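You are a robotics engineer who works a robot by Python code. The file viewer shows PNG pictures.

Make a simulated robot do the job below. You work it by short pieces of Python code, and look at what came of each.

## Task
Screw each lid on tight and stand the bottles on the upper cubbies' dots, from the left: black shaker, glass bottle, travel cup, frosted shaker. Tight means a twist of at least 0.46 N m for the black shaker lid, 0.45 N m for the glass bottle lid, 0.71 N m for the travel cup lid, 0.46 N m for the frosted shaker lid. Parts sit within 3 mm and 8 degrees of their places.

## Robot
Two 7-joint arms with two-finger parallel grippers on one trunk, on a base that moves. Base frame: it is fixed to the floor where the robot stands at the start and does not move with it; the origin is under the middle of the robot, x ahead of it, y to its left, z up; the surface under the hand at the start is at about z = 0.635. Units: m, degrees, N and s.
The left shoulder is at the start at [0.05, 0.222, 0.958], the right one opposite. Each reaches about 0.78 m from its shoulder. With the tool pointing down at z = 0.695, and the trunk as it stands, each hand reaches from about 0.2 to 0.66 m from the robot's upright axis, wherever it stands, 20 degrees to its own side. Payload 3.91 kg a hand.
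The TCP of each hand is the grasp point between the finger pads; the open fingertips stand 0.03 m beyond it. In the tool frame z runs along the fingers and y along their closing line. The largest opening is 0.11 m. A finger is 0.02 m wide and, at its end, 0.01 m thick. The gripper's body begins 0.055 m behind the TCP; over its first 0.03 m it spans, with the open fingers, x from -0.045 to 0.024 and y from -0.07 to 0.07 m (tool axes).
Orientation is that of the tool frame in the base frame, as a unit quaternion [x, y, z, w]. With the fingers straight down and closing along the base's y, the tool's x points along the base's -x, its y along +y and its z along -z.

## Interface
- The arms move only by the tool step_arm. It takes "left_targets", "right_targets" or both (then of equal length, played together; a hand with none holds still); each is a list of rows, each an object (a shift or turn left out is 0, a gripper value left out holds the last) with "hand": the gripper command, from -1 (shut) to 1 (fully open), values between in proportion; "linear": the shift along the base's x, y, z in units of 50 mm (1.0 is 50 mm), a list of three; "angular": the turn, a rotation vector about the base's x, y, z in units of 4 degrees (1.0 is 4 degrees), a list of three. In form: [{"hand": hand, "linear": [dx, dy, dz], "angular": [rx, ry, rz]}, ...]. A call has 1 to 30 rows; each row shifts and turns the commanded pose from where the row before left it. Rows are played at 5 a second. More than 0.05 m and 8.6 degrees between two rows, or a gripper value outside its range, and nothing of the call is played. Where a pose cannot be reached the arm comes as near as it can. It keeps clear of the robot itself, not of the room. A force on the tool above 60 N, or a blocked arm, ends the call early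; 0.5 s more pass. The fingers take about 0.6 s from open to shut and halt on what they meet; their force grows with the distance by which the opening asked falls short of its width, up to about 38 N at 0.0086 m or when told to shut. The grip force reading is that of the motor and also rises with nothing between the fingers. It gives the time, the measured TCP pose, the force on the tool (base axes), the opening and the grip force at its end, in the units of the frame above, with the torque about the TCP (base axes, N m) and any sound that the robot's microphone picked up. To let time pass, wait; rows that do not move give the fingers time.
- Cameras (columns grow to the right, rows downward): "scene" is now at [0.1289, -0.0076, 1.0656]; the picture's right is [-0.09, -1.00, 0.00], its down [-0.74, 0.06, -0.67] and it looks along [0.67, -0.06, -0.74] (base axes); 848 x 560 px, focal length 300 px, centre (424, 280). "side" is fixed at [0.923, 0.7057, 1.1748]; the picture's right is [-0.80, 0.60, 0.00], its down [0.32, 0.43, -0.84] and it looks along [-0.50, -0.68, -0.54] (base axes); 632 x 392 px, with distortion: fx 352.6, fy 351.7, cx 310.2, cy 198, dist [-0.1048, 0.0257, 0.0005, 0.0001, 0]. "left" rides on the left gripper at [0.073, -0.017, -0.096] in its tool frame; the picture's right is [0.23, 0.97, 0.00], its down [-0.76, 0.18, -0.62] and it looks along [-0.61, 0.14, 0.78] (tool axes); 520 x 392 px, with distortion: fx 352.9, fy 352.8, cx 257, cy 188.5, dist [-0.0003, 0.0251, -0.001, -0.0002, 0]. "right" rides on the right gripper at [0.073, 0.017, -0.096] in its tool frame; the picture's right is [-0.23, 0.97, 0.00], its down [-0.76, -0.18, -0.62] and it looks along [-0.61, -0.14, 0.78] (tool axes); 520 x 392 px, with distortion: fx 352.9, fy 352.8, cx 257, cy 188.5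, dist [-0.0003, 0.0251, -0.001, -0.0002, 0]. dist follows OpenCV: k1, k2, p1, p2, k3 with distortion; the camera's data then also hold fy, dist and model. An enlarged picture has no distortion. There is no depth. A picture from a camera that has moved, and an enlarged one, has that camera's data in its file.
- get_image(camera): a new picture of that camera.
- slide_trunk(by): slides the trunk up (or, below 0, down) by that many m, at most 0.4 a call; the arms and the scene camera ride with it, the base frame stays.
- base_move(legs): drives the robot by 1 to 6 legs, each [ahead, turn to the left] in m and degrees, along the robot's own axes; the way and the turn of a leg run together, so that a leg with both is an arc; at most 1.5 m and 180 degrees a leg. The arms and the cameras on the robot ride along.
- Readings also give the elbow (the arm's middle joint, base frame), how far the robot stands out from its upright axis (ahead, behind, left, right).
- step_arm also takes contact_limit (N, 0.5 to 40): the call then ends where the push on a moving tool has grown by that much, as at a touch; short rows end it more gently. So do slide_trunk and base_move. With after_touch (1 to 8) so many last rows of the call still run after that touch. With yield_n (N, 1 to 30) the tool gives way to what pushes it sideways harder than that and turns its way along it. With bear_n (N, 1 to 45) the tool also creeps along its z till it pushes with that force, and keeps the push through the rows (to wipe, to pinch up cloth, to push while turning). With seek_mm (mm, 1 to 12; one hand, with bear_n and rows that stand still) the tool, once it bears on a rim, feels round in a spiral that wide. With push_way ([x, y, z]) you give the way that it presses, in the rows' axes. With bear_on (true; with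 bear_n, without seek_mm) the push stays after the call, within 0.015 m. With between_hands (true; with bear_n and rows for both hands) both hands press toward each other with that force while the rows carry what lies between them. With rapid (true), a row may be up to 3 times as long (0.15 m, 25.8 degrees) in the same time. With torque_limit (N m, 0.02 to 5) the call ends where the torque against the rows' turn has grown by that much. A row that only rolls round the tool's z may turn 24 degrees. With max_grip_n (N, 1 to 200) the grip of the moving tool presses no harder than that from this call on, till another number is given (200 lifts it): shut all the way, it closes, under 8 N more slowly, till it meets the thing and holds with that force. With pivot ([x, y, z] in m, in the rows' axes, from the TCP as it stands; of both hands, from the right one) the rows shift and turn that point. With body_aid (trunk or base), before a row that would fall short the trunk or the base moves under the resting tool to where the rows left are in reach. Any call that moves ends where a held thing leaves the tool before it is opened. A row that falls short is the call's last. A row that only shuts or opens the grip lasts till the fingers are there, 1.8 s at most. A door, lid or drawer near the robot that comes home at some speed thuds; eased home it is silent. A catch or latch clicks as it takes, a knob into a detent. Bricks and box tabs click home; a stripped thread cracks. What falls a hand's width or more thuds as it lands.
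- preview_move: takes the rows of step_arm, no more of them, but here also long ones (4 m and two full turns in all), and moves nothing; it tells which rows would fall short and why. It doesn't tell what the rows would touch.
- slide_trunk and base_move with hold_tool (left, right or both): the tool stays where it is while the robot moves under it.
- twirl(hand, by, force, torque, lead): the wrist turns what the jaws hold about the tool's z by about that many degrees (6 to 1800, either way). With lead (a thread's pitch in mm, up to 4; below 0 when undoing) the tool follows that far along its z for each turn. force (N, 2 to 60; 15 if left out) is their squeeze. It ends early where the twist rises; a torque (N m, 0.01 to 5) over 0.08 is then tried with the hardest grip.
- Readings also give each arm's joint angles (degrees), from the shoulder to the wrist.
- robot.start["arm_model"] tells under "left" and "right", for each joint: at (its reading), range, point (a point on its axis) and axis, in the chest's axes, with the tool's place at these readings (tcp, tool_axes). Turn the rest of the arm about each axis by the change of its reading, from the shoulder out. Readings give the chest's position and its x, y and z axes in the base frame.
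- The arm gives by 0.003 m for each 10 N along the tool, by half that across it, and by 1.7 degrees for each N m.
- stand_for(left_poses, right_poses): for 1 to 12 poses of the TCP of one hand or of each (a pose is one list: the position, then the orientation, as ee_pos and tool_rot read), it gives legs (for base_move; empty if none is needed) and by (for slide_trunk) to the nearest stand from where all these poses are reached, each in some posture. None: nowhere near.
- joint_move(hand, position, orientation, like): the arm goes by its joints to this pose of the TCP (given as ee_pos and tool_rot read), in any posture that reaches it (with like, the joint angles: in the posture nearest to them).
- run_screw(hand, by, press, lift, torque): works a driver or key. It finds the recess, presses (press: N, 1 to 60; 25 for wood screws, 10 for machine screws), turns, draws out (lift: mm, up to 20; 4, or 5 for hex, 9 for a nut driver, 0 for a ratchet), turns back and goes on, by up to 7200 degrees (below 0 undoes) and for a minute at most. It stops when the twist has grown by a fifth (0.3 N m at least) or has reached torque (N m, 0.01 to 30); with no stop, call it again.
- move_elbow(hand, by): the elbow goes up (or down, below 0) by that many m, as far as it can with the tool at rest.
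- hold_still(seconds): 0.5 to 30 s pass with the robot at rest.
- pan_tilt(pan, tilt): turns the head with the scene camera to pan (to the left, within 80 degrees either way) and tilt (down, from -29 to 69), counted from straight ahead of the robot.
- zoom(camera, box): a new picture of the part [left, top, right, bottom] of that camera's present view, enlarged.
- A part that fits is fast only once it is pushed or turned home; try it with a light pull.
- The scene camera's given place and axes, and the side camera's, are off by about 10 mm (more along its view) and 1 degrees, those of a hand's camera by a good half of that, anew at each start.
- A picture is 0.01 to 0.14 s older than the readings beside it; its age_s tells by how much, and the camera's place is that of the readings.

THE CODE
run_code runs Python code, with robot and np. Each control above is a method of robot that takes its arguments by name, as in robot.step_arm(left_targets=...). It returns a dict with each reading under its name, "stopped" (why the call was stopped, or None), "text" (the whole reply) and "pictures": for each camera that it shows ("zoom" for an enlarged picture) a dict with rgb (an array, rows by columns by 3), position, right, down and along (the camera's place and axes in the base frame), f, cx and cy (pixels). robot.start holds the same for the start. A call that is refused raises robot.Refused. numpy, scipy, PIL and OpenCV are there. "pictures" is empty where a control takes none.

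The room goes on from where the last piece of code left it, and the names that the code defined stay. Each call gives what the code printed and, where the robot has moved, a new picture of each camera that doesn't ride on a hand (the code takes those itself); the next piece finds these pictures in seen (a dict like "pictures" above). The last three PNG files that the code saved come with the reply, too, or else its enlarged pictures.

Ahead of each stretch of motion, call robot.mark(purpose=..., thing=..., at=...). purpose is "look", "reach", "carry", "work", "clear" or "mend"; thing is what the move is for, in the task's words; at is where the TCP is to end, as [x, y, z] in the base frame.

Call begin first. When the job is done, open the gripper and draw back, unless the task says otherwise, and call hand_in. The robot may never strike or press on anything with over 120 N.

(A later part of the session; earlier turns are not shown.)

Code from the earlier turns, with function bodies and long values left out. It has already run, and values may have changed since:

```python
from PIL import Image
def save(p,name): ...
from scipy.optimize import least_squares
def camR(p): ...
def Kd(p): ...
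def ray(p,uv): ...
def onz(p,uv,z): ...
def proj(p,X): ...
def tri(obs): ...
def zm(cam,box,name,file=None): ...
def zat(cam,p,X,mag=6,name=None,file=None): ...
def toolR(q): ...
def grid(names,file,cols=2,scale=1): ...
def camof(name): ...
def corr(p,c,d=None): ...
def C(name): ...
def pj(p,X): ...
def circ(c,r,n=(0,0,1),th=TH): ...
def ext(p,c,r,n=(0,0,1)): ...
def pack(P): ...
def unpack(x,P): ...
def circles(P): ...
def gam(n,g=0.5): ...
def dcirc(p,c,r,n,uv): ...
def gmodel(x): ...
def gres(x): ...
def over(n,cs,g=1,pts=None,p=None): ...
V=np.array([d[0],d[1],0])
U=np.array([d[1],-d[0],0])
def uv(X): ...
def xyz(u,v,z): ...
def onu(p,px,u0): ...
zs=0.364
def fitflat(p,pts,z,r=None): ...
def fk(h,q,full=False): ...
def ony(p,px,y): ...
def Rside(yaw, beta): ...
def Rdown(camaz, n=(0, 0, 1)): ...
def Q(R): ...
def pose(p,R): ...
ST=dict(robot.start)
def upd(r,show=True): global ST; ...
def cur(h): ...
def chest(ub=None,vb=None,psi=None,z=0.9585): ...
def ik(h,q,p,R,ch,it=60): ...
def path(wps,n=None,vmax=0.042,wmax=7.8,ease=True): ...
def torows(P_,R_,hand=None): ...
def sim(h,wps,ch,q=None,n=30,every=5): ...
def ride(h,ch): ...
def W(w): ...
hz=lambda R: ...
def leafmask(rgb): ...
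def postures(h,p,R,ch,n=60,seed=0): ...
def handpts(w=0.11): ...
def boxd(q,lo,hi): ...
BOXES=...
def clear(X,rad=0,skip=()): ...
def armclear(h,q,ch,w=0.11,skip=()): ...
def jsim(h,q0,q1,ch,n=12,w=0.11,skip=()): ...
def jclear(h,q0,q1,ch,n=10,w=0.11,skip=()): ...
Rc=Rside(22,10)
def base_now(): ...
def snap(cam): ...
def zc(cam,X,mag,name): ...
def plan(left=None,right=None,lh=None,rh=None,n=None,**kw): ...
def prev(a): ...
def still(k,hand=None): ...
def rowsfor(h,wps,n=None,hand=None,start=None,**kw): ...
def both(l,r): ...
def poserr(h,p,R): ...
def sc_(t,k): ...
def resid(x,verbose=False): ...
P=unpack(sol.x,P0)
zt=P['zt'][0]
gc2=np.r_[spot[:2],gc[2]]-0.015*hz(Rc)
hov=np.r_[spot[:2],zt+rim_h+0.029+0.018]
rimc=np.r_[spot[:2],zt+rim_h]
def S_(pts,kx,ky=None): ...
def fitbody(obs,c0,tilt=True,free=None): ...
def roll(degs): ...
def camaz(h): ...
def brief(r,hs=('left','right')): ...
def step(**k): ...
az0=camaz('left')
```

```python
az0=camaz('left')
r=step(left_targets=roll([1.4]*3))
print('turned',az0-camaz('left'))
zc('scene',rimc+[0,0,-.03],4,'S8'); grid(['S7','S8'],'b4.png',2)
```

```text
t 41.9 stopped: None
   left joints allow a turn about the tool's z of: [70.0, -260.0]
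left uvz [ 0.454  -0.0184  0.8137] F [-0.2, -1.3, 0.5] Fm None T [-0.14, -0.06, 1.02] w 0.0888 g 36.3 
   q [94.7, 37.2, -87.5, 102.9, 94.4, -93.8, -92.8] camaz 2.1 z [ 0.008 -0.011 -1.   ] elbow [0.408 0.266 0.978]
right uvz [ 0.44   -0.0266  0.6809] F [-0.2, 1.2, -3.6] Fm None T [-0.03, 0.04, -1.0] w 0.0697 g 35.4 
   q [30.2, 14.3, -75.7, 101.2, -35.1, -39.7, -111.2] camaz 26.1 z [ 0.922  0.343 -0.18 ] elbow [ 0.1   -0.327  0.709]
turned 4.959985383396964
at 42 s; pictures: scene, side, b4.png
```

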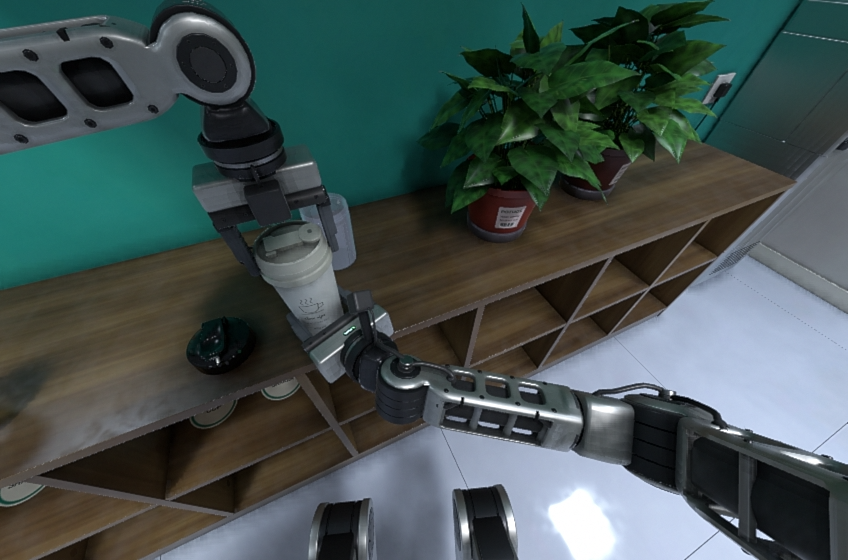

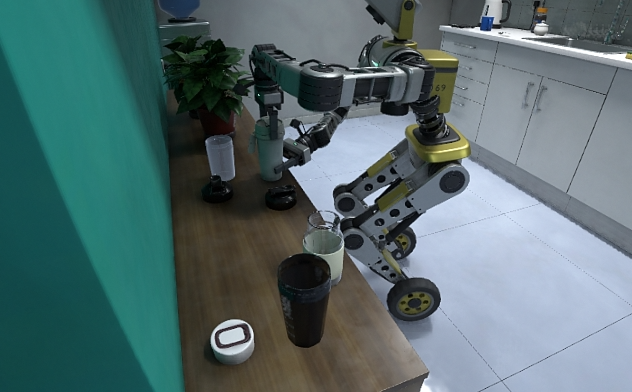

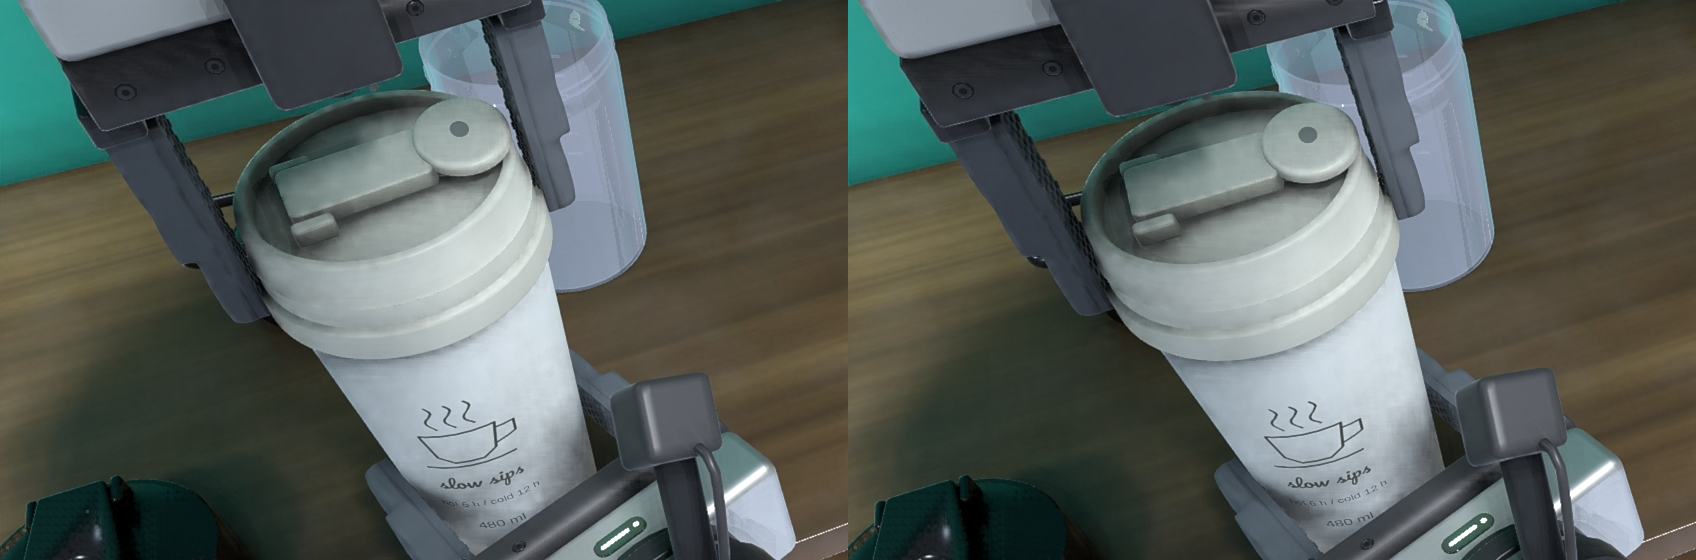

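```python
def segd(X,a,b):
    a=np.array(a);b=np.array(b);t=np.clip((X-a)@(b-a)/((b-a)@(b-a)),0,1); return np.linalg.norm(X-a-t[:,None]*(b-a),axis=1)
def legclear(X,ch,rad=0):
    zc_=ch[0][2]; B=(np.array(X).reshape(-1,3)-[ch[0][0],ch[0][1],0])@ch[1]
    hipz=zc_-0.3125; dz=hipz-0.1; a=(0.378**2-0.437**2+dz**2)/(2*dz); kn=np.array([-0.11+np.sqrt(0.378**2-a*a),0,hipz-a])
    d=[segd(B,[-0.11,s*0.13,hipz],kn+[0,s*0.125,0])-0.068 for s in(-1,1)]
    d.append(boxd(B,[-0.22,-0.17,hipz-0.05],[0.03,0.17,hipz+0.09])); d.append(boxd(B,[-0.12,-0.12,hipz],[0.11,0.12,zc_+0.08]))
    return round(float((np.min(d,0)-rad).min()),3)
def bottlepts(T,TR,off,hb,ht,r):
    c=T+off*hz(TR); return np.array([c+[r*np.cos(a),r*np.sin(a),z] for a in np.arange(8)*np.pi/4 for z in (-hb,0,ht/2,ht)])
def evalpath(h,wps,ch,q,n=12,w=0.08,bottle=None,skip=(),show=True):
    P_,R_=path(wps,n); out=[]
    for i in range(n+1):
        q,e,el=ik(h,q,P_[i],R_[i].as_matrix(),ch)
        T,TR,a,b=armclear(h,q,ch,w,skip); _,_,pts,_=fk(h,q,True); pts=pts@ch[1].T+ch[0]
        lc=min(legclear(T+handpts(w)@TR.T,ch),legclear(np.linspace(pts[3],pts[5],7),ch,0.05))
        bc=None
        if bottle: B=bottlepts(T,TR,*bottle); lc=min(lc,legclear(B,ch)); bc=clear(B,0,skip)
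        if show: print(i,uv(P_[i]).round(3),q.round(0),round(e,3),'el',uv(el).round(2),a,b,'legs',lc,bc)
    return q
DOT={'black':xyz(0.5416,0.6023,zs),'cup':xyz(0.5399,0.2765,zs),'frost':xyz(0.5396,0.1283,zs)}
for stand,yaw in [((-0.10,0.36,15),10),((-0.12,0.33,10),15)]:
    ch=chest(*stand,z=0.7595); R_=Rside(yaw,10); fin=DOT['cup']+[0,0,0.043]-0.015*hz(R_)
    print(stand,yaw)
    q=ik('right',[10,30,-50,70,-100,-40,-40],fin,R_,ch)[0]
    evalpath('right',[(fin,R_),(fin+[0,0,.025]-0.05*hz(R_),R_),(fin+[0,0,.03]-0.23*hz(R_),R_),(fin+[0,0,.10]-0.24*hz(R_),R_)],ch,q,8,bottle=(0.015,0.043,0.14,0.045),skip=('cup',))
```

```text
(-0.1, 0.36, 15) 10
0 [0.525 0.274 0.407] [ 16.  27. -36.  81. -55. -31. -88.] 0.0 el [0.12 0.06 0.5 ] ('shelf', 0.008) ('shelf', 0.034) legs 0.073 ('shelf', 0.0)
1 [0.51  0.271 0.417] [ 13.  29. -36.  87. -52. -34. -91.] 0.0 el [0.12 0.05 0.51] ('shelf', 0.019) ('shelf', 0.051) legs 0.072 ('shelf', 0.01)
2 [0.473 0.265 0.432] [  8.  33. -36.  98. -49. -39. -94.] 0.0 el [0.09 0.02 0.51] ('div1', 0.033) ('shelf', 0.086) legs 0.063 ('shelf', 0.025)
3 [0.427 0.257 0.434] [ -0.  36. -35. 107. -53. -43. -93.] 0.0 el [0.06 0.   0.51] ('shelf', 0.039) ('shelf', 0.123) legs 0.044 ('shelf', 0.027)
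4 [0.38  0.248 0.434] [ -9.  38. -35. 114. -58. -46. -90.] 0.0 el [ 0.03 -0.02  0.52] ('div1', 0.053) ('shelf', 0.163) legs 0.031 ('shelf', 0.027)
5 [0.333 0.24  0.435] [-17.  40. -35. 120. -64. -49. -87.] 0.0 el [ 0.   -0.03  0.53] ('shelf', 0.059) ('shelf', 0.205) legs 0.018 ('shelf', 0.028)
6 [0.294 0.233 0.448] [-24.  43. -35. 126. -69. -53. -86.] 0.0 el [-0.02 -0.05  0.55] ('shelf', 0.089) ('shelf', 0.246) legs 0.017 ('top', 0.044)
7 [0.289 0.232 0.488] [-26.  45. -33. 135. -63. -56. -93.] 0.0 el [-0.02 -0.06  0.56] ('div1', 0.103) ('top', 0.242) legs 0.048 ('top', 0.04)
8 [0.289 0.232 0.507] [-26.  46. -32. 139. -60. -57. -96.] 0.0 el [-0.01 -0.06  0.56] ('div1', 0.103) ('top', 0.237) legs 0.049 ('top', 0.041)
(-0.12, 0.33, 10) 15
0 [0.525 0.273 0.407] [ 25.  19. -41.  69. -58. -22. -87.] 0.0 el [0.12 0.06 0.51] ('shelf', 0.008) ('shelf', 0.032) legs 0.068 ('shelf', -0.0)
1 [0.51  0.269 0.417] [ 23.  22. -42.  76. -52. -26. -92.] 0.0 el [0.11 0.04 0.51] ('shelf', 0.019) ('shelf', 0.049) legs 0.069 ('shelf', 0.01)
2 [0.474 0.259 0.432] [ 19.  28. -43.  88. -47. -31. -96.] 0.0 el [0.09 0.01 0.51] ('shelf', 0.033) ('shelf', 0.083) legs 0.066 ('shelf', 0.025)
3 [0.429 0.247 0.434] [ 11.  32. -42.  99. -48. -35. -96.] 0.0 el [ 0.06 -0.01  0.51] ('shelf', 0.037) ('shelf', 0.118) legs 0.048 ('shelf', 0.027)
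4 [0.383 0.234 0.434] [  3.  36. -41. 107. -52. -38. -94.] 0.0 el [ 0.02 -0.04  0.51] ('shelf', 0.055) ('shelf', 0.157) legs 0.031 ('shelf', 0.027)
5 [0.337 0.222 0.435] [ -6.  39. -40. 114. -58. -41. -91.] 0.0 el [-0.01 -0.06  0.52] ('shelf', 0.057) ('shelf', 0.198) legs 0.023 ('shelf', 0.028)
6 [0.299 0.212 0.448] [-13.  43. -39. 122. -61. -44. -90.] 0.0 el [-0.03 -0.08  0.54] ('shelf', 0.084) ('shelf', 0.238) legs 0.026 ('top', 0.04)
7 [0.294 0.211 0.488] [-12.  46. -38. 130. -53. -48. -97.] 0.0 el [-0.03 -0.09  0.55] ('div1', 0.117) ('top', 0.234) legs 0.058 ('top', 0.035)
8 [0.294 0.211 0.507] [ -12.   48.  -38.  134.  -49.  -50. -100.] 0.0 el [-0.02 -0.09  0.55] ('top', 0.114) ('top', 0.229) legs 0.074 ('top', 0.037)
at 42 s; pictures: none, as the robot has not moved
```

```python
def tobase(ch,x,y,z): return ch[1]@np.array([x,y,0])+[ch[0][0],ch[0][1],z]
ch=chest(); psi_now=base_now()[1]
pl,Rl=cur('left'); az=camaz('left'); Rl=Rdown(az)
parkL=tobase(ch,0.34,0.22,0.93)
L=still(1,W(0.106))+rowsfor('left',[(pl+[0,0,0.06],Rl),(pl+[0,0,0.11]+0.04*V-0.02*U,Rdown(az+20)),(parkL,Rdown(az+95))],n=15,start=(pl,Rl))
carR=tobase(ch,0.40,-0.19,0.715); Rcar=Rside(psi_now+5,10)
Rr=still(5)+rowsfor('right',[(gc2+[0,0,0.025]-0.012*U,Rc),(xyz(0.35,-0.13,0.715),Rside(8,10)),(carR,Rcar)],n=11,start=(gc2,Rc))
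a=both(L,Rr); prev(a)
robot.mark(purpose="carry",thing="travel cup",at=carR.tolist())
r=step(**a); print(poserr('right',carR,Rcar))
def drive(legs,start=None):
    (u,v,_),psi=start or base_now(); out=[]
    for d,t in legs:
        for k in range(20):
            psi+=t/40; u+=d/20*np.cos(np.radians(psi)); v+=d/20*np.sin(np.radians(psi)); psi+=t/40; out.append((u,v,psi))
    return np.array(out)
f=lambda x:np.r_[(drive([[x[0],x[3]],[x[1],0],[x[2],10-psi_now-x[3]]])[-1,:2]-[-0.13,0.33])*100,(x[0]+0.07),(x[2]+0.07)]
s=least_squares(f,[-0.07,-0.2,-0.07,-55]); x=s.x; legs=[[x[0],x[3]],[x[1],0],[x[2],10-psi_now-x[3]]]; print(np.round(legs,3),drive(legs)[9::10])
```

```text
16 rows: every row is in reach
t 45.8 stopped: None
   left joints allow a turn about the tool's z of: [170.0, -180.0]
   right joints allow a turn about the tool's z of: [290.0, -90.0]
left uvz [0.3946 0.0953 0.9321] F [-0.9, 0.3, -0.4] Fm None T [0.01, 0.01, -0.01] w 0.1056 g 0.1 
   q [119.3, 57.4, -90.0, 119.0, 115.7, -103.7, 0.1] camaz 96.4 z [ 0.01   0.005 -1.   ] elbow [0.345 0.369 1.048]
right uvz [ 0.315  -0.3144  0.7136] F [-0.2, -1.2, -2.0] Fm None T [0.03, 0.05, -0.03] w 0.0697 g 35.3 
   q [9.5, 57.7, -58.4, 133.6, -45.9, -61.4, -90.3] camaz -10.8 z [ 0.953 -0.248 -0.174] elbow [-0.068 -0.468  0.789]
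(array([-1.7, -3.2, -1.4]), array([-0.55,  0.36, -0.36]))
[[ -0.07  -62.376]
 [ -0.244   0.   ]
 [ -0.07   91.496]] [[ -0.0288   0.0204 -50.3082]
 [ -0.0429   0.0519 -81.4964]
 [ -0.061    0.1726 -81.4964]
 [ -0.079    0.2933 -81.4964]
 [ -0.0968   0.3224 -35.7482]
 [ -0.13     0.33    10.    ]]
at 46 s; pictures: scene, side
```

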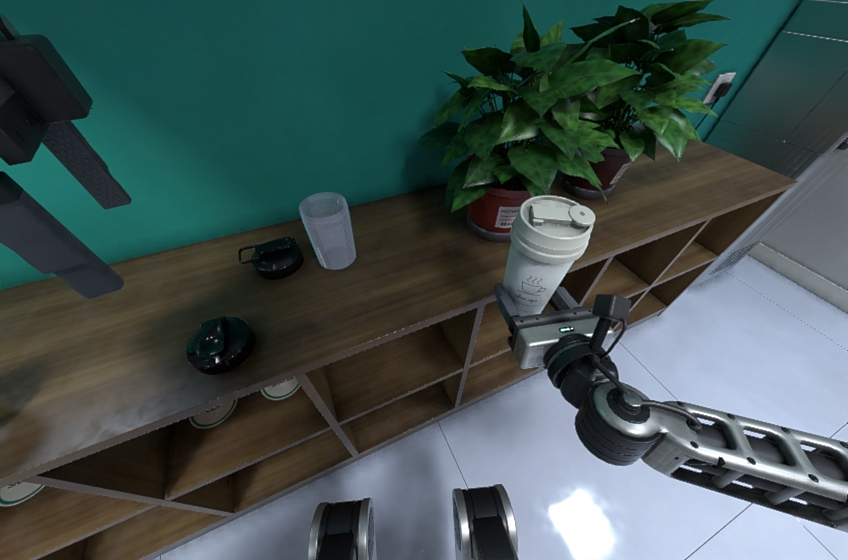

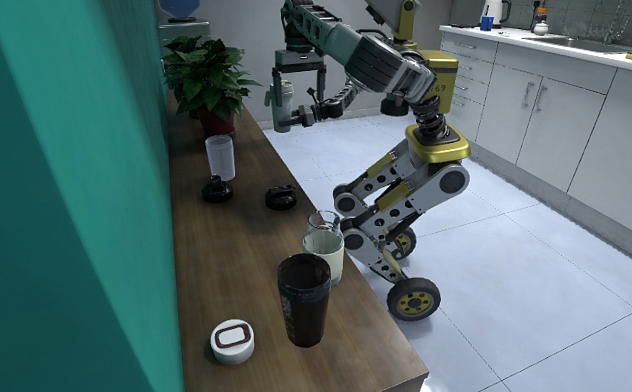

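```python
Rp=Rside(15,10); fin=DOT['cup']+[0,0,0.043]-0.015*hz(Rp)
robot.mark(purpose="carry",thing="travel cup",at=fin.tolist())
r=upd(robot.base_move(legs=np.round(legs,3).tolist()),False); brief(r); print(base_now())
if not r['stopped']:
    ch=chest(); ch2=(ch[0]-[0,0,0.2],ch[1]); p,R=cur('right')
    print(clear(bottlepts(p,R,0.015,0.043,0.14,0.08)-[0,0,0.1],0,('cup',)),legclear(p-[0,0,.2]+handpts(0.07)@R.T,ch2))
```

```text
t 54.3 stopped: None
left uvz [0.1575 0.6128 0.9308] F [0.8, -0.1, -0.1] Fm None T [0.0, -0.02, 0.01] w 0.1056 g 0.0 
   q [119.2, 57.2, -89.9, 118.8, 115.8, -103.8, 0.5] camaz 127.2 z [ 0.001  0.01  -1.   ] elbow [-0.023  0.822  1.043]
right uvz [0.2981 0.2219 0.7137] F [-0.7, 0.1, -2.4] Fm None T [0.0, 0.04, -0.02] w 0.0697 g 35.5 
   q [9.5, 57.4, -58.5, 133.3, -46.3, -61.3, -90.2] camaz 20.0 z [ 0.947  0.271 -0.17 ] elbow [ 0.048 -0.106  0.787]
(array([-0.1317,  0.3295,  0.9591]), np.float64(11.52))
('top', 0.0) 0.088
at 54 s; pictures: scene, side
```

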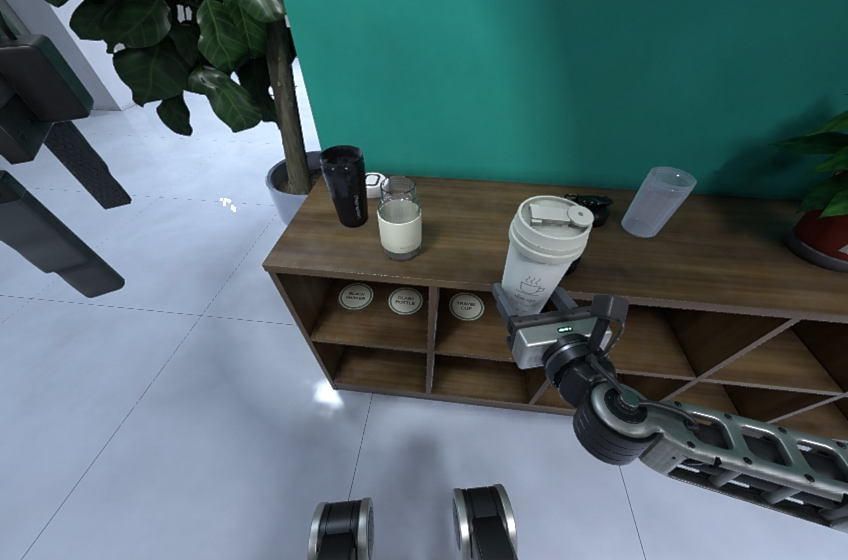

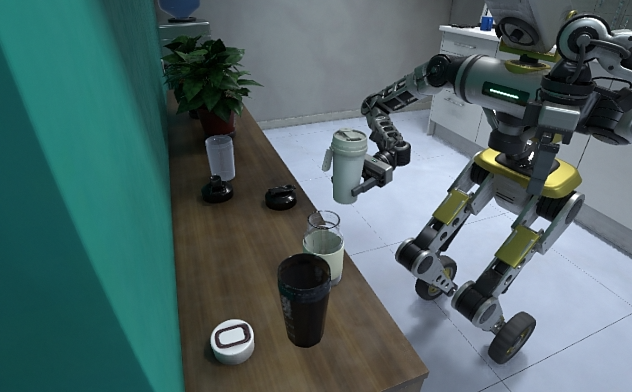

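```python
zc('scene',xyz(0.54,0.53,zs),5,'S9_d12'); zc('scene',xyz(0.54,0.3,zs),6,'S9_d3'); zc('scene',P['black'][:3]-[0,0,.06],4,'S9_bg'); zc('scene',xyz(0.6,-0.02,0.7),5,'S9_fB')
p,R=cur('right'); tgt=xyz(0.268,0.205,0.665)
ch=chest(); ch2=(ch[0]-[0,0,0.2],ch[1]); print(legclear(tgt-[0,0,.2]+handpts(0.07)@Rp.T,ch2))
pl,Rl=cur('left')
a=both(rowsfor('left',[(pl,Rdown(camaz('left')+25))],n=5),rowsfor('right',[(tgt,Rp)],n=5))
r=step(**a)
r=upd(robot.slide_trunk(by=-0.2),False); brief(r); print(base_now(), r['stands out'], r['trunk travel left (down, up)'])
zc('scene',xyz(0.54,0.53,zs),4,'S10_d12'); zc('scene',xyz(0.54,0.2,zs),3,'S10_d3'); zc('right',fin,1,'R10')
ds=[(DOT[k],0.0495) for k in DOT]
grid([over('S9_d12',ds),over('S9_d3',ds),over('S10_d12',ds),over('S10_d3',ds)],'b5.png',2)
save({'rgb':over('R10',ds)},'b6.png')
```

```text
0.041
t 55.8 stopped: None
   left joints allow a turn about the tool's z of: [200.0, -150.0]
   right joints allow a turn about the tool's z of: [360.0, -100.0]
left uvz [0.1583 0.6132 0.9321] F [0.0, -0.2, 0.4] Fm None T [-0.02, 0.01, 0.05] w 0.1056 g 0.0 
   q [120.3, 57.1, -91.4, 118.6, 116.4, -103.1, 25.0] camaz 152.2 z [-0.002  0.002 -1.   ] elbow [-0.025  0.82   1.046]
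right uvz [0.268  0.2046 0.6636] F [0.0, -1.1, -3.7] Fm None T [0.01, 0.04, -0.02] w 0.0697 g 35.2 
   q [1.4, 57.2, -61.2, 128.2, -59.4, -61.8, -80.2] camaz 16.1 z [ 0.95   0.254 -0.18 ] elbow [ 0.022 -0.112  0.784]
t 57.4 stopped: None
   right hand out of reach, approached as far as the arm can: row 1 (row 1: the arm would meet the robot's body; short by 0.11 m and 0.0 degrees)
left uvz [0.158  0.6122 0.8415] F [0.6, -0.2, 0.0] Fm None T [0.0, -0.01, 0.05] w 0.1056 g 0.0 
   q [121.4, 57.2, -92.5, 118.7, 116.7, -102.6, 24.6] camaz 152.1 z [-0.002  0.002 -1.   ] elbow [-0.027  0.822  0.963]
right uvz [0.269  0.2039 0.5752] F [0.9, 0.1, -1.6] Fm None T [0.01, 0.03, 0.03] w 0.0697 g 35.2 
   q [1.8, 57.5, -61.5, 128.2, -59.3, -62.0, -79.9] camaz 16.1 z [ 0.951  0.254 -0.177] elbow [ 0.022 -0.115  0.694]
(array([-0.1331,  0.3307,  0.87  ]), np.float64(11.53)) [0.402, 0.293, 0.522, 0.53] [-0.111, 0.372]
at 57 s; pictures: scene, side, b5.png, b6.png
```

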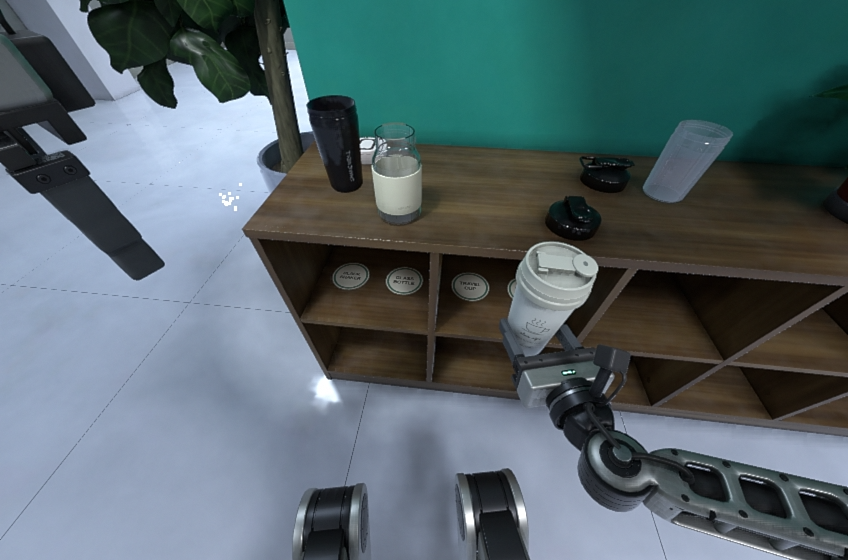

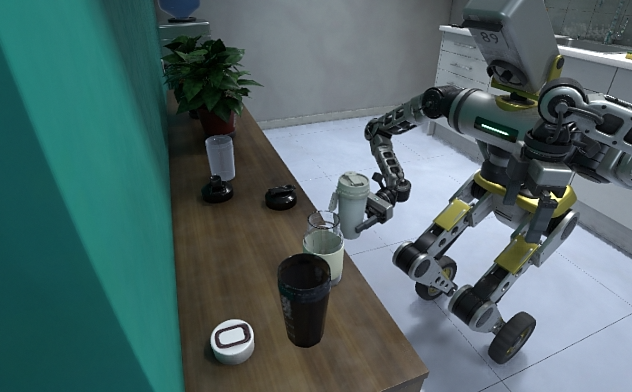

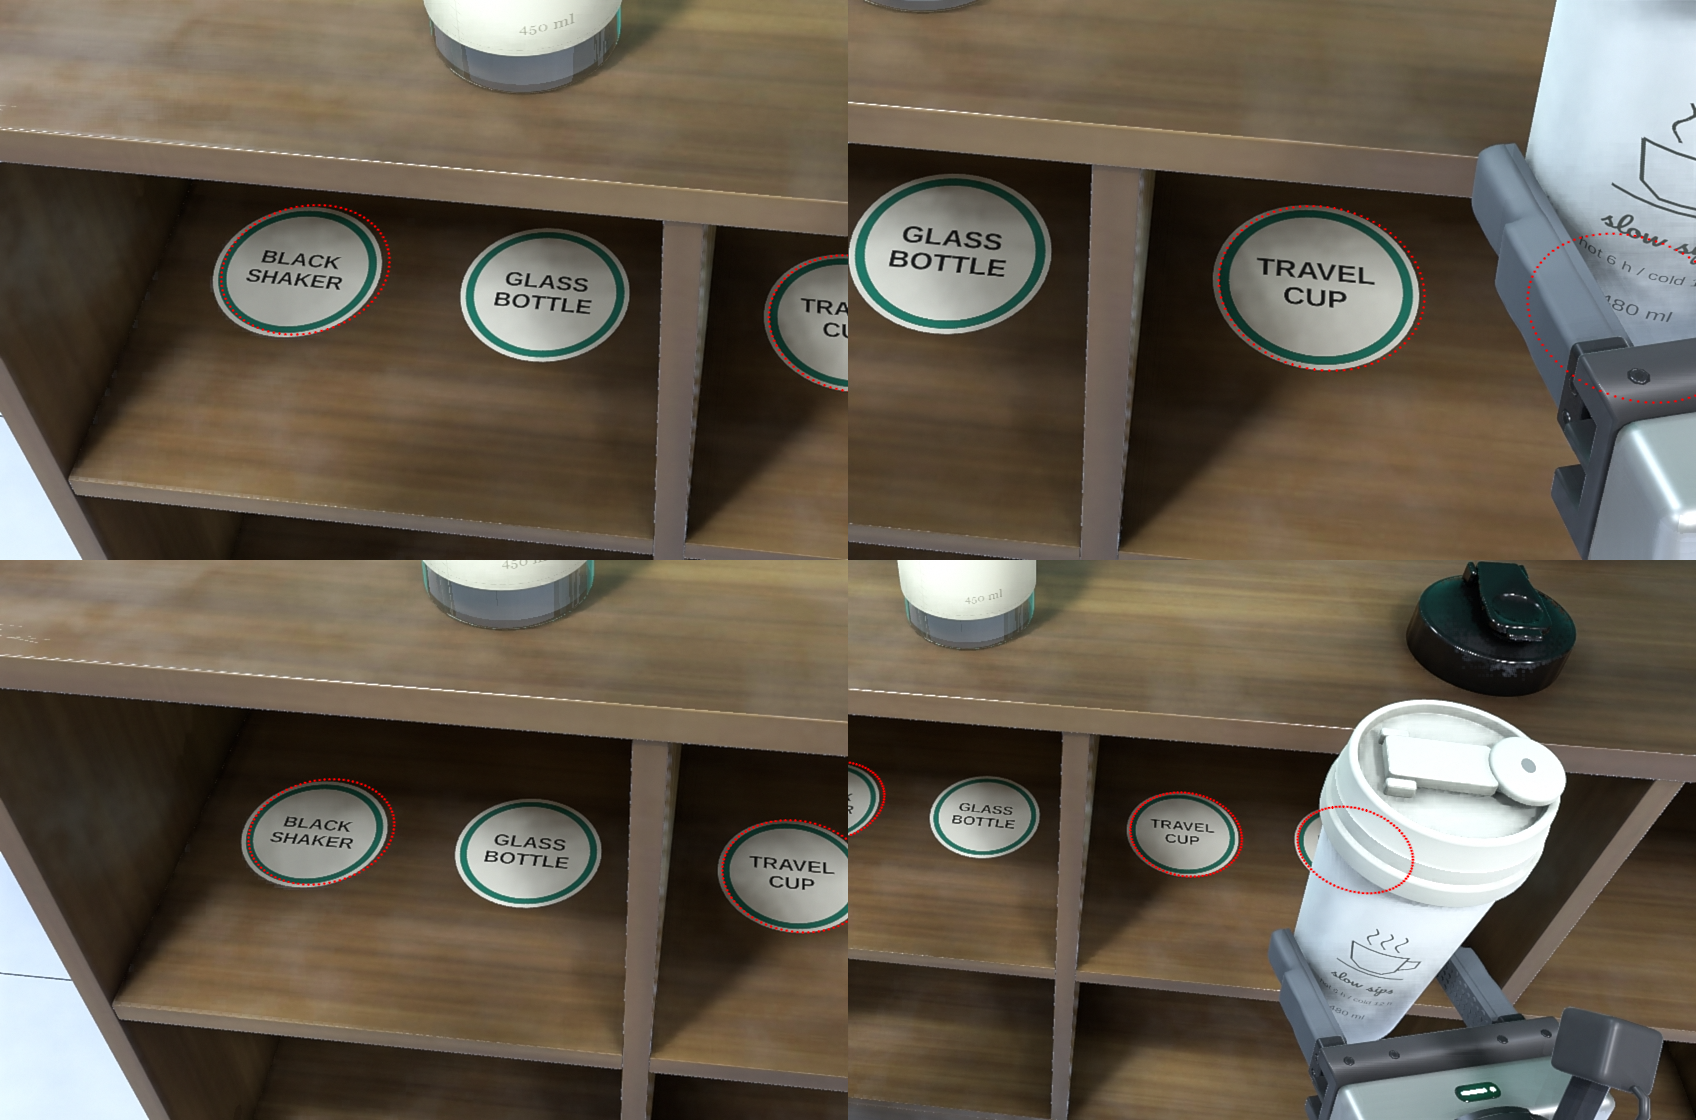

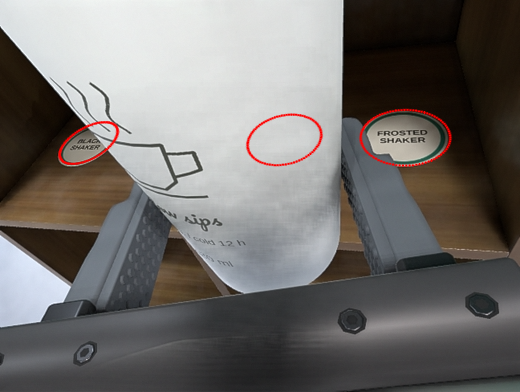

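```python
def pv(h,wps,n=None):
    a={h+'_targets':rowsfor(h,wps,n=n)}; return robot.preview_move(**a)['text']
p,R=cur('right')
for nm,wp in [('down',[(p-[0,0,0.12],R)]),
  ('right.05',[(p-0.05*V,R),(p-0.05*V-[0,0,.12],R)]),
  ('right.1',[(p-0.10*V,R),(p-0.10*V-[0,0,.12],R)]),
  ('yaw35',[(p,Rside(35,10)),(p-[0,0,.12],Rside(35,10))]),
  ('yaw35 right',[(p-0.04*V,Rside(35,10)),(p-0.04*V-[0,0,.12],Rside(35,10))]),
  ('fwd',[(p+0.05*U,R),(p+0.05*U-[0,0,.12],R)]),
  ('fwd.1',[(p+0.1*U,R),(p+0.1*U-[0,0,.12],R)]),
  ('fin',[(p+0.1*U,R),(fin,R)])]:
    print(nm,':',pv('right',wp))
for yaw,vv in [(15,0.205),(25,0.17),(35,0.12)]:
    R_=Rside(yaw,10); f_=DOT['cup']+[0,0,0.043]-0.015*hz(R_)
    print(yaw,robot.stand_for(right_poses=[pose(xyz(0.27,vv,0.46),R_),pose(xyz(0.33,vv+0.02,0.435),R_),pose(f_,R_)])['text'])
```

```text
down : right hand would fall short: row 2, 3, 4, 5 (row 2: the arm would meet the robot's body; short by 0.025 m and 0.0 degrees; no clear posture reaches the last pose from here; it does with the base -0.1 m ahead and 0.0 to the left; it does with the tool turned by [3.0, 0.0, 15.0] degrees about the base axes; with body_aid the robot looks for a place from which the rows are in reach)
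right.05 : every row is in reach
right.1 : every row is in reach
yaw35 : every row is in reach
yaw35 right : every row is in reach
fwd : every row is in reach
fwd.1 : every row is in reach
fin : every row is in reach
15 legs: [[0.0, 45.0], [0.1061, 0.0], [0.0, -45.0]]
by: -0.1
25 legs: [[0.075, 0.0]]
by: -0.1
35 legs: [[0.075, 0.0]]
by: -0.1
at 57 s; pictures: scene, side
```

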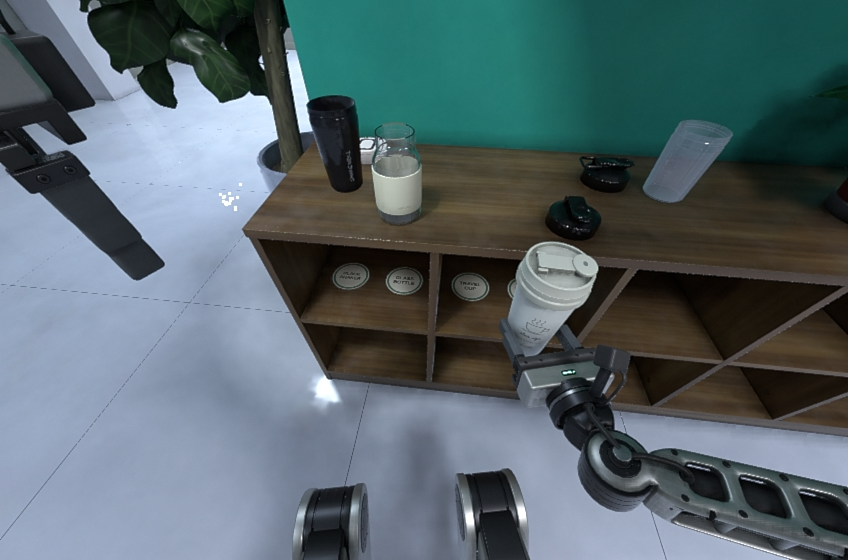

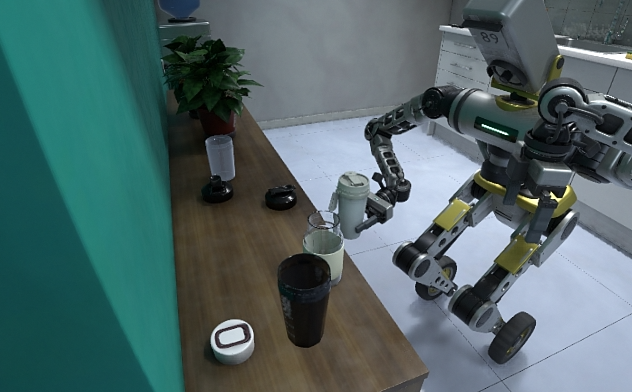

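```python
from scipy.ndimage import map_coordinates, gaussian_filter
def edges(name,c,r,nn=(0,0,1),win=10,sign=-1,th=None,minmag=12,chan=None):
    """strongest edge along the outward normal near the projected circle; sign -1: gets darker outward, 0: any"""
    p=C(name); g=p['rgb'].astype(float); g=g.mean(2) if chan is None else chan(g); g=gaussian_filter(g,0.8)
    th=np.linspace(0,2*np.pi,72,endpoint=False) if th is None else th
    u=pj(p,circ(c,r,nn,th)); u2=pj(p,circ(c,r,nn,th+1e-3)); t=u2-u; t/=np.linalg.norm(t,axis=1,keepdims=True)
    nv=np.c_[t[:,1],-t[:,0]]; nv*=np.sign(((u-pj(p,c))*nv).sum(1))[:,None]
    s=np.arange(-win,win+.01,0.25); out=[]; H,Wd=g.shape
    for q,m in zip(u,nv):
        xy=q+s[:,None]*m
        if xy.min()<1 or xy[:,0].max()>Wd-2 or xy[:,1].max()>H-2: continue
        d=np.gradient(map_coordinates(g,[xy[:,1],xy[:,0]],order=1),s); d=np.abs(d) if sign==0 else d*sign
        k=d.argmax()
        if d[k]>minmag and 0<k<len(s)-1: out.append(xy[k])
    return np.array(out)
def dotedges(name,c):
    # outer white rim against wood: the blue channel is high on the rim and low on the wood
    return edges(name,c,0.0495,win=9,sign=-1,minmag=10,chan=lambda g:g[...,0]*0.3+g[...,2]*0.7)
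zc('right',DOT['frost'],3,'R10_d4')
D0={'black':xyz(0.540,0.606,zs),'glass':xyz(0.540,0.457,zs),'cup':xyz(0.540,0.279,zs),'frost':xyz(0.540,0.130,zs)}
views={'black':['S0_c1','S9_d12','S10_d12'],'glass':['S9_d12','S10_d12','S9_d3','S10_d3'],'cup':['S0_c2','S9_d3','S10_d3','S10_d12'],'frost':['S0_c2','R10_d4']}
E={(k,v):dotedges(v,D0[k]) for k in views for v in views[k]}
ks=list(views)
def f(x):
    return np.concatenate([dcirc(C(v),[x[2*ks.index(k)],x[2*ks.index(k)+1],x[8]],x[9],(0,0,1),e) for (k,v),e in E.items() if len(e)])
s=least_squares(f,[*np.concatenate([D0[k][:2] for k in ks]),zs,0.0495],loss='cauchy',f_scale=1.0,x_scale=0.01); x=s.x
for i,k in enumerate(ks): print(k,uv([x[2*i],x[2*i+1],x[8]]))
print('r',x[9])
for (k,v),e in E.items():
    if len(e)>5:
        X=onz(C(v),e,x[8])[:,:2]; g=least_squares(lambda y:(np.linalg.norm(X-y,axis=1)-x[9])*1000,D0[k][:2],loss='cauchy',f_scale=0.4,x_scale=0.01)
        print(k,v,len(e),uv([*g.x,x[8]]),np.median(np.abs(g.fun)).round(2))
```

```text
black [0.5444 0.609  0.3576]
glass [0.5446 0.4589 0.3576]
cup [0.545  0.2787 0.3576]
frost [0.545  0.1293 0.3576]
r 0.05008616728927626
black S0_c1 32 [0.5448 0.6097 0.3576] 0.09
black S9_d12 72 [0.5443 0.609  0.3576] 0.08
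black S10_d12 69 [0.5445 0.6091 0.3576] 0.14
glass S9_d12 72 [0.5446 0.4589 0.3576] 0.1
glass S10_d12 69 [0.5447 0.459  0.3576] 0.12
glass S9_d3 64 [0.5445 0.4589 0.3576] 0.08
glass S10_d3 71 [0.5448 0.4591 0.3576] 0.21
cup S0_c2 36 [0.5453 0.2795 0.3576] 0.1
cup S9_d3 72 [0.5449 0.2787 0.3576] 0.06
cup S10_d3 72 [0.5453 0.2788 0.3576] 0.28
cup S10_d12 37 [0.5451 0.2788 0.3576] 0.13
frost S0_c2 34 [0.5457 0.1294 0.3576] 0.12
frost R10_d4 52 [0.5449 0.1294 0.3576] 0.08
at 57 s; pictures: 169_zoom.png
```

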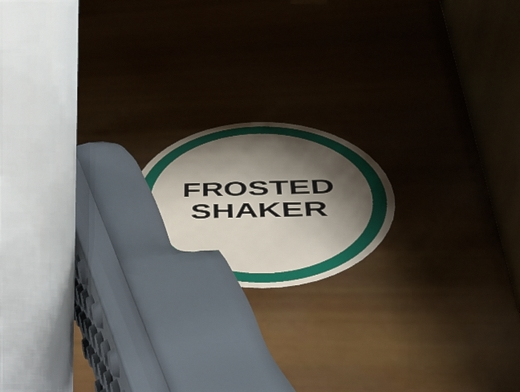

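```python
zs=float(x[8]); DOT={k:np.array([x[2*i],x[2*i+1],zs]) for i,k in enumerate(ks)}
BOXES['shelf']=([0.387,-1.5,zs-0.016],[0.758,0.71,zs])
Rp=Rside(25,10); hcup=0.6809-zt; fin=DOT['cup']+[0,0,hcup]-0.015*hz(Rp); print(uv(fin))
hovc=fin+[0,0,0.012]
wp=[(xyz(0.272,0.178,0.51),Rside(23,10)),(xyz(0.29,0.172,0.448),Rp),(hovc-0.19*hz(Rp)+[0,0,0.017],Rp),(hovc-0.05*hz(Rp)+[0,0,0.006],Rp),(hovc,Rp)]
ch=chest()
evalpath('right',[cur('right')]+wp,(ch[0]-[0,0,0.02],ch[1]),ST['right_joint angles'],12,bottle=(0.015,0.043,0.14,0.046),skip=('cup',))
a=dict(right_targets=rowsfor('right',wp,vmax=0.033)); prev(a)
```

```text
[0.5314 0.2724 0.4004]
0 [0.269 0.204 0.575] [  2.  59. -61. 132. -56. -63. -82.] 0.0 el [ 0.03 -0.12  0.68] ('top', 0.082) ('top', 0.244) legs 0.07 ('top', 0.06)
1 [0.269 0.197 0.562] [  2.  61. -61. 129. -59. -60. -78.] 0.0 el [ 0.02 -0.12  0.69] ('top', 0.087) ('top', 0.243) legs 0.08 ('top', 0.06)
2 [0.27  0.184 0.532] [  0.  63. -62. 123. -67. -54. -68.] 0.0 el [ 0.02 -0.13  0.7 ] ('top', 0.104) ('top', 0.241) legs 0.079 ('top', 0.06)
3 [0.274 0.176 0.495] [  0.  61. -63. 114. -76. -50. -58.] 0.0 el [ 0.02 -0.12  0.69] ('div2', 0.115) ('div2', 0.235) legs 0.062 ('top', 0.055)
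4 [0.284 0.172 0.458] [  2.  57. -64. 104. -83. -47. -50.] 0.0 el [ 0.02 -0.11  0.67] ('shelf', 0.102) ('div2', 0.223) legs 0.041 ('top', 0.048)
5 [0.314 0.177 0.438] [  6.  53. -64.  96. -85. -43. -45.] 0.0 el [ 0.03 -0.09  0.66] ('shelf', 0.07) ('div2', 0.194) legs 0.046 ('top', 0.04)
6 [0.35  0.189 0.431] [ 11.  48. -63.  89. -85. -39. -44.] 0.0 el [ 0.05 -0.07  0.64] ('shelf', 0.058) ('div2', 0.162) legs 0.063 ('shelf', 0.03)
7 [0.385 0.202 0.426] [ 16.  44. -63.  83. -86. -35. -42.] 0.0 el [ 0.07 -0.05  0.63] ('shelf', 0.054) ('div2', 0.133) legs 0.067 ('shelf', 0.026)
8 [0.42  0.218 0.424] [ 21.  39. -63.  75. -87. -32. -40.] 0.0 el [ 0.09 -0.03  0.63] ('shelf', 0.034) ('div2', 0.111) legs 0.076 ('shelf', 0.023)
9 [0.454 0.236 0.421] [ 26.  34. -65.  66. -90. -29. -36.] 0.0 el [0.11 0.   0.62] ('shelf', 0.029) ('shelf', 0.086) legs 0.091 ('shelf', 0.021)
10 [0.488 0.252 0.418] [ 32.  27. -67.  55. -95. -28. -28.] 0.0 el [0.13 0.03 0.62] ('shelf', 0.026) ('shelf', 0.061) legs 0.108 ('shelf', 0.018)
11 [0.518 0.266 0.414] [  38.   21.  -72.   41. -101.  -29.  -17.] 0.0 el [0.16 0.07 0.63] ('shelf', 0.022) ('shelf', 0.043) legs 0.12 ('shelf', 0.014)
12 [0.531 0.272 0.412] [  42.   16.  -76.   32. -105.  -30.   -9.] 0.0 el [0.17 0.1  0.64] ('shelf', 0.02) ('shelf', 0.036) legs 0.124 ('shelf', 0.012)
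14 rows: every row is in reach
at 57 s; pictures: scene, side
```

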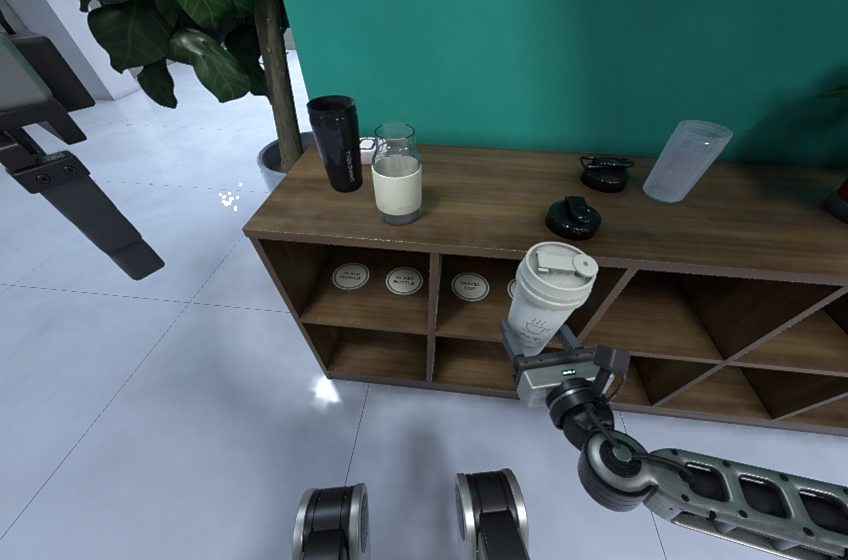

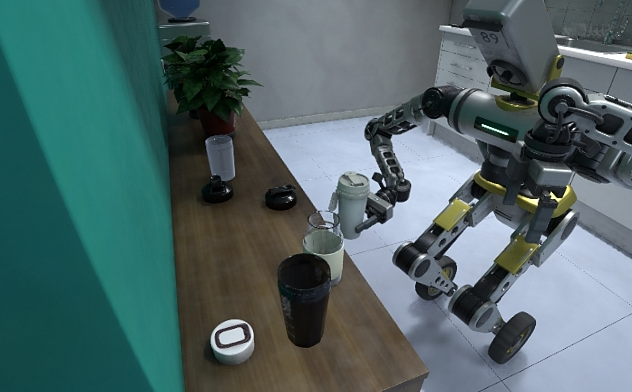

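```python
print(pv('right',wp+[(fin-[0,0,0.003],Rp)]))
Rr=rowsfor('right',wp,vmax=0.033); pl,Rl=cur('left')
a=both(rowsfor('left',[(pl,Rdown(camaz('left')+50))],n=len(Rr)),Rr)
r=step(**a); print(poserr('right',hovc,Rp),base_now())
zc('scene',DOT['cup']+[0,0,0.04],4,'S11'); zc('right',DOT['cup'],1,'R11')
cb=cur('right')[0]+0.015*hz(Rp)-[0,0,hcup]
cs=[(DOT['cup'],0.05),(cb+[0,0,.002],0.0334)]
grid([over('S11',cs,0.7),over('R11',cs,0.7)],'b7.png',2)
```

```text
right hand would fall short: row 12 (row 12: the arm is stretched; short by 0.017 m and 0.0 degrees; the last pose is in reach with the trunk moved by -0.1 m; with body_aid the robot looks for a place from which the rows are in reach)
t 60.7 stopped: None
   left joints allow a turn about the tool's z of: [250.0, -100.0]
   right joints allow a turn about the tool's z of: [160.0, -180.0]
left uvz [0.1572 0.6129 0.841 ] F [0.6, -0.2, 0.2] Fm None T [-0.01, 0.04, 0.0] w 0.1056 g 0.1 
   q [125.8, 57.3, -97.7, 118.9, 117.6, -100.2, 73.4] camaz -157.8 z [ 0.006  0.    -1.   ] elbow [-0.037  0.823  0.971]
right uvz [0.5297 0.2715 0.4121] F [-0.7, 0.6, -2.2] Fm None T [0.02, 0.05, -0.01] w 0.0697 g 34.7 
   q [43.0, 5.7, -81.7, 9.7, -115.6, -36.2, 9.7] camaz 24.1 z [ 0.891  0.42  -0.172] elbow [0.166 0.155 0.652]
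(array([-1.7, -0.8, -0.3]), array([ 0.21, -0.07,  0.22])) (array([-0.133 ,  0.3306,  0.8699]), np.float64(11.53))
at 61 s; pictures: scene, side, b7.png
```

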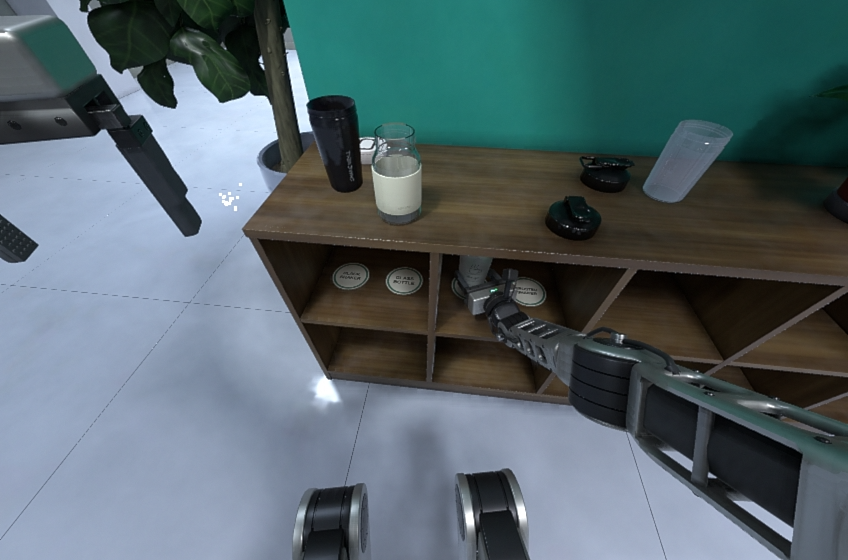

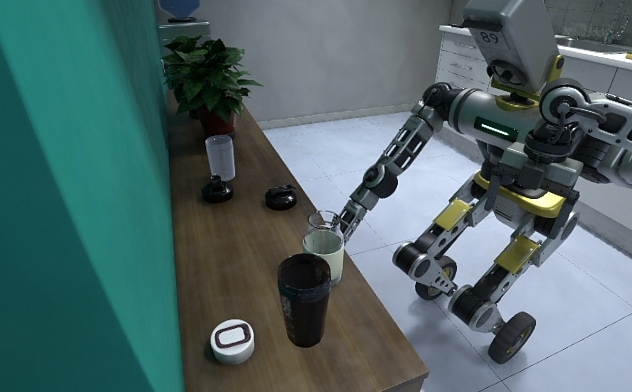

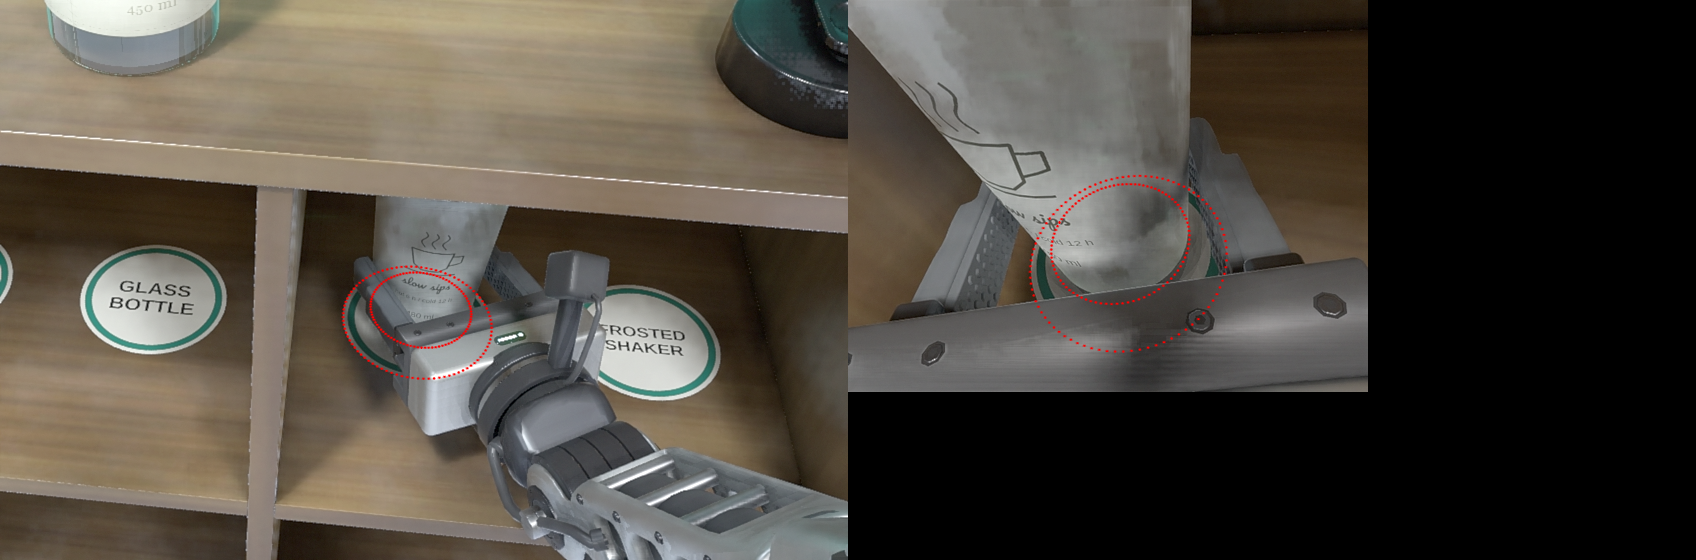

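```python
zc('right',DOT['cup']+[0,0,.012],2.2,'R11b'); zc('scene',DOT['cup']+[0,0,0.03],7,'S11b')
Image.fromarray(over('R11b',cs,0.7)).resize((1040,784),Image.LANCZOS).save('b8.png')
grid([gam('R2',.8),gam('R10',.8),gam('R11',.8)],'b9.png',3)
save({'rgb':over('S11b',cs,0.7)},'c1.png')
```

```text
at 61 s; pictures: b8.png, b9.png, c1.png
```

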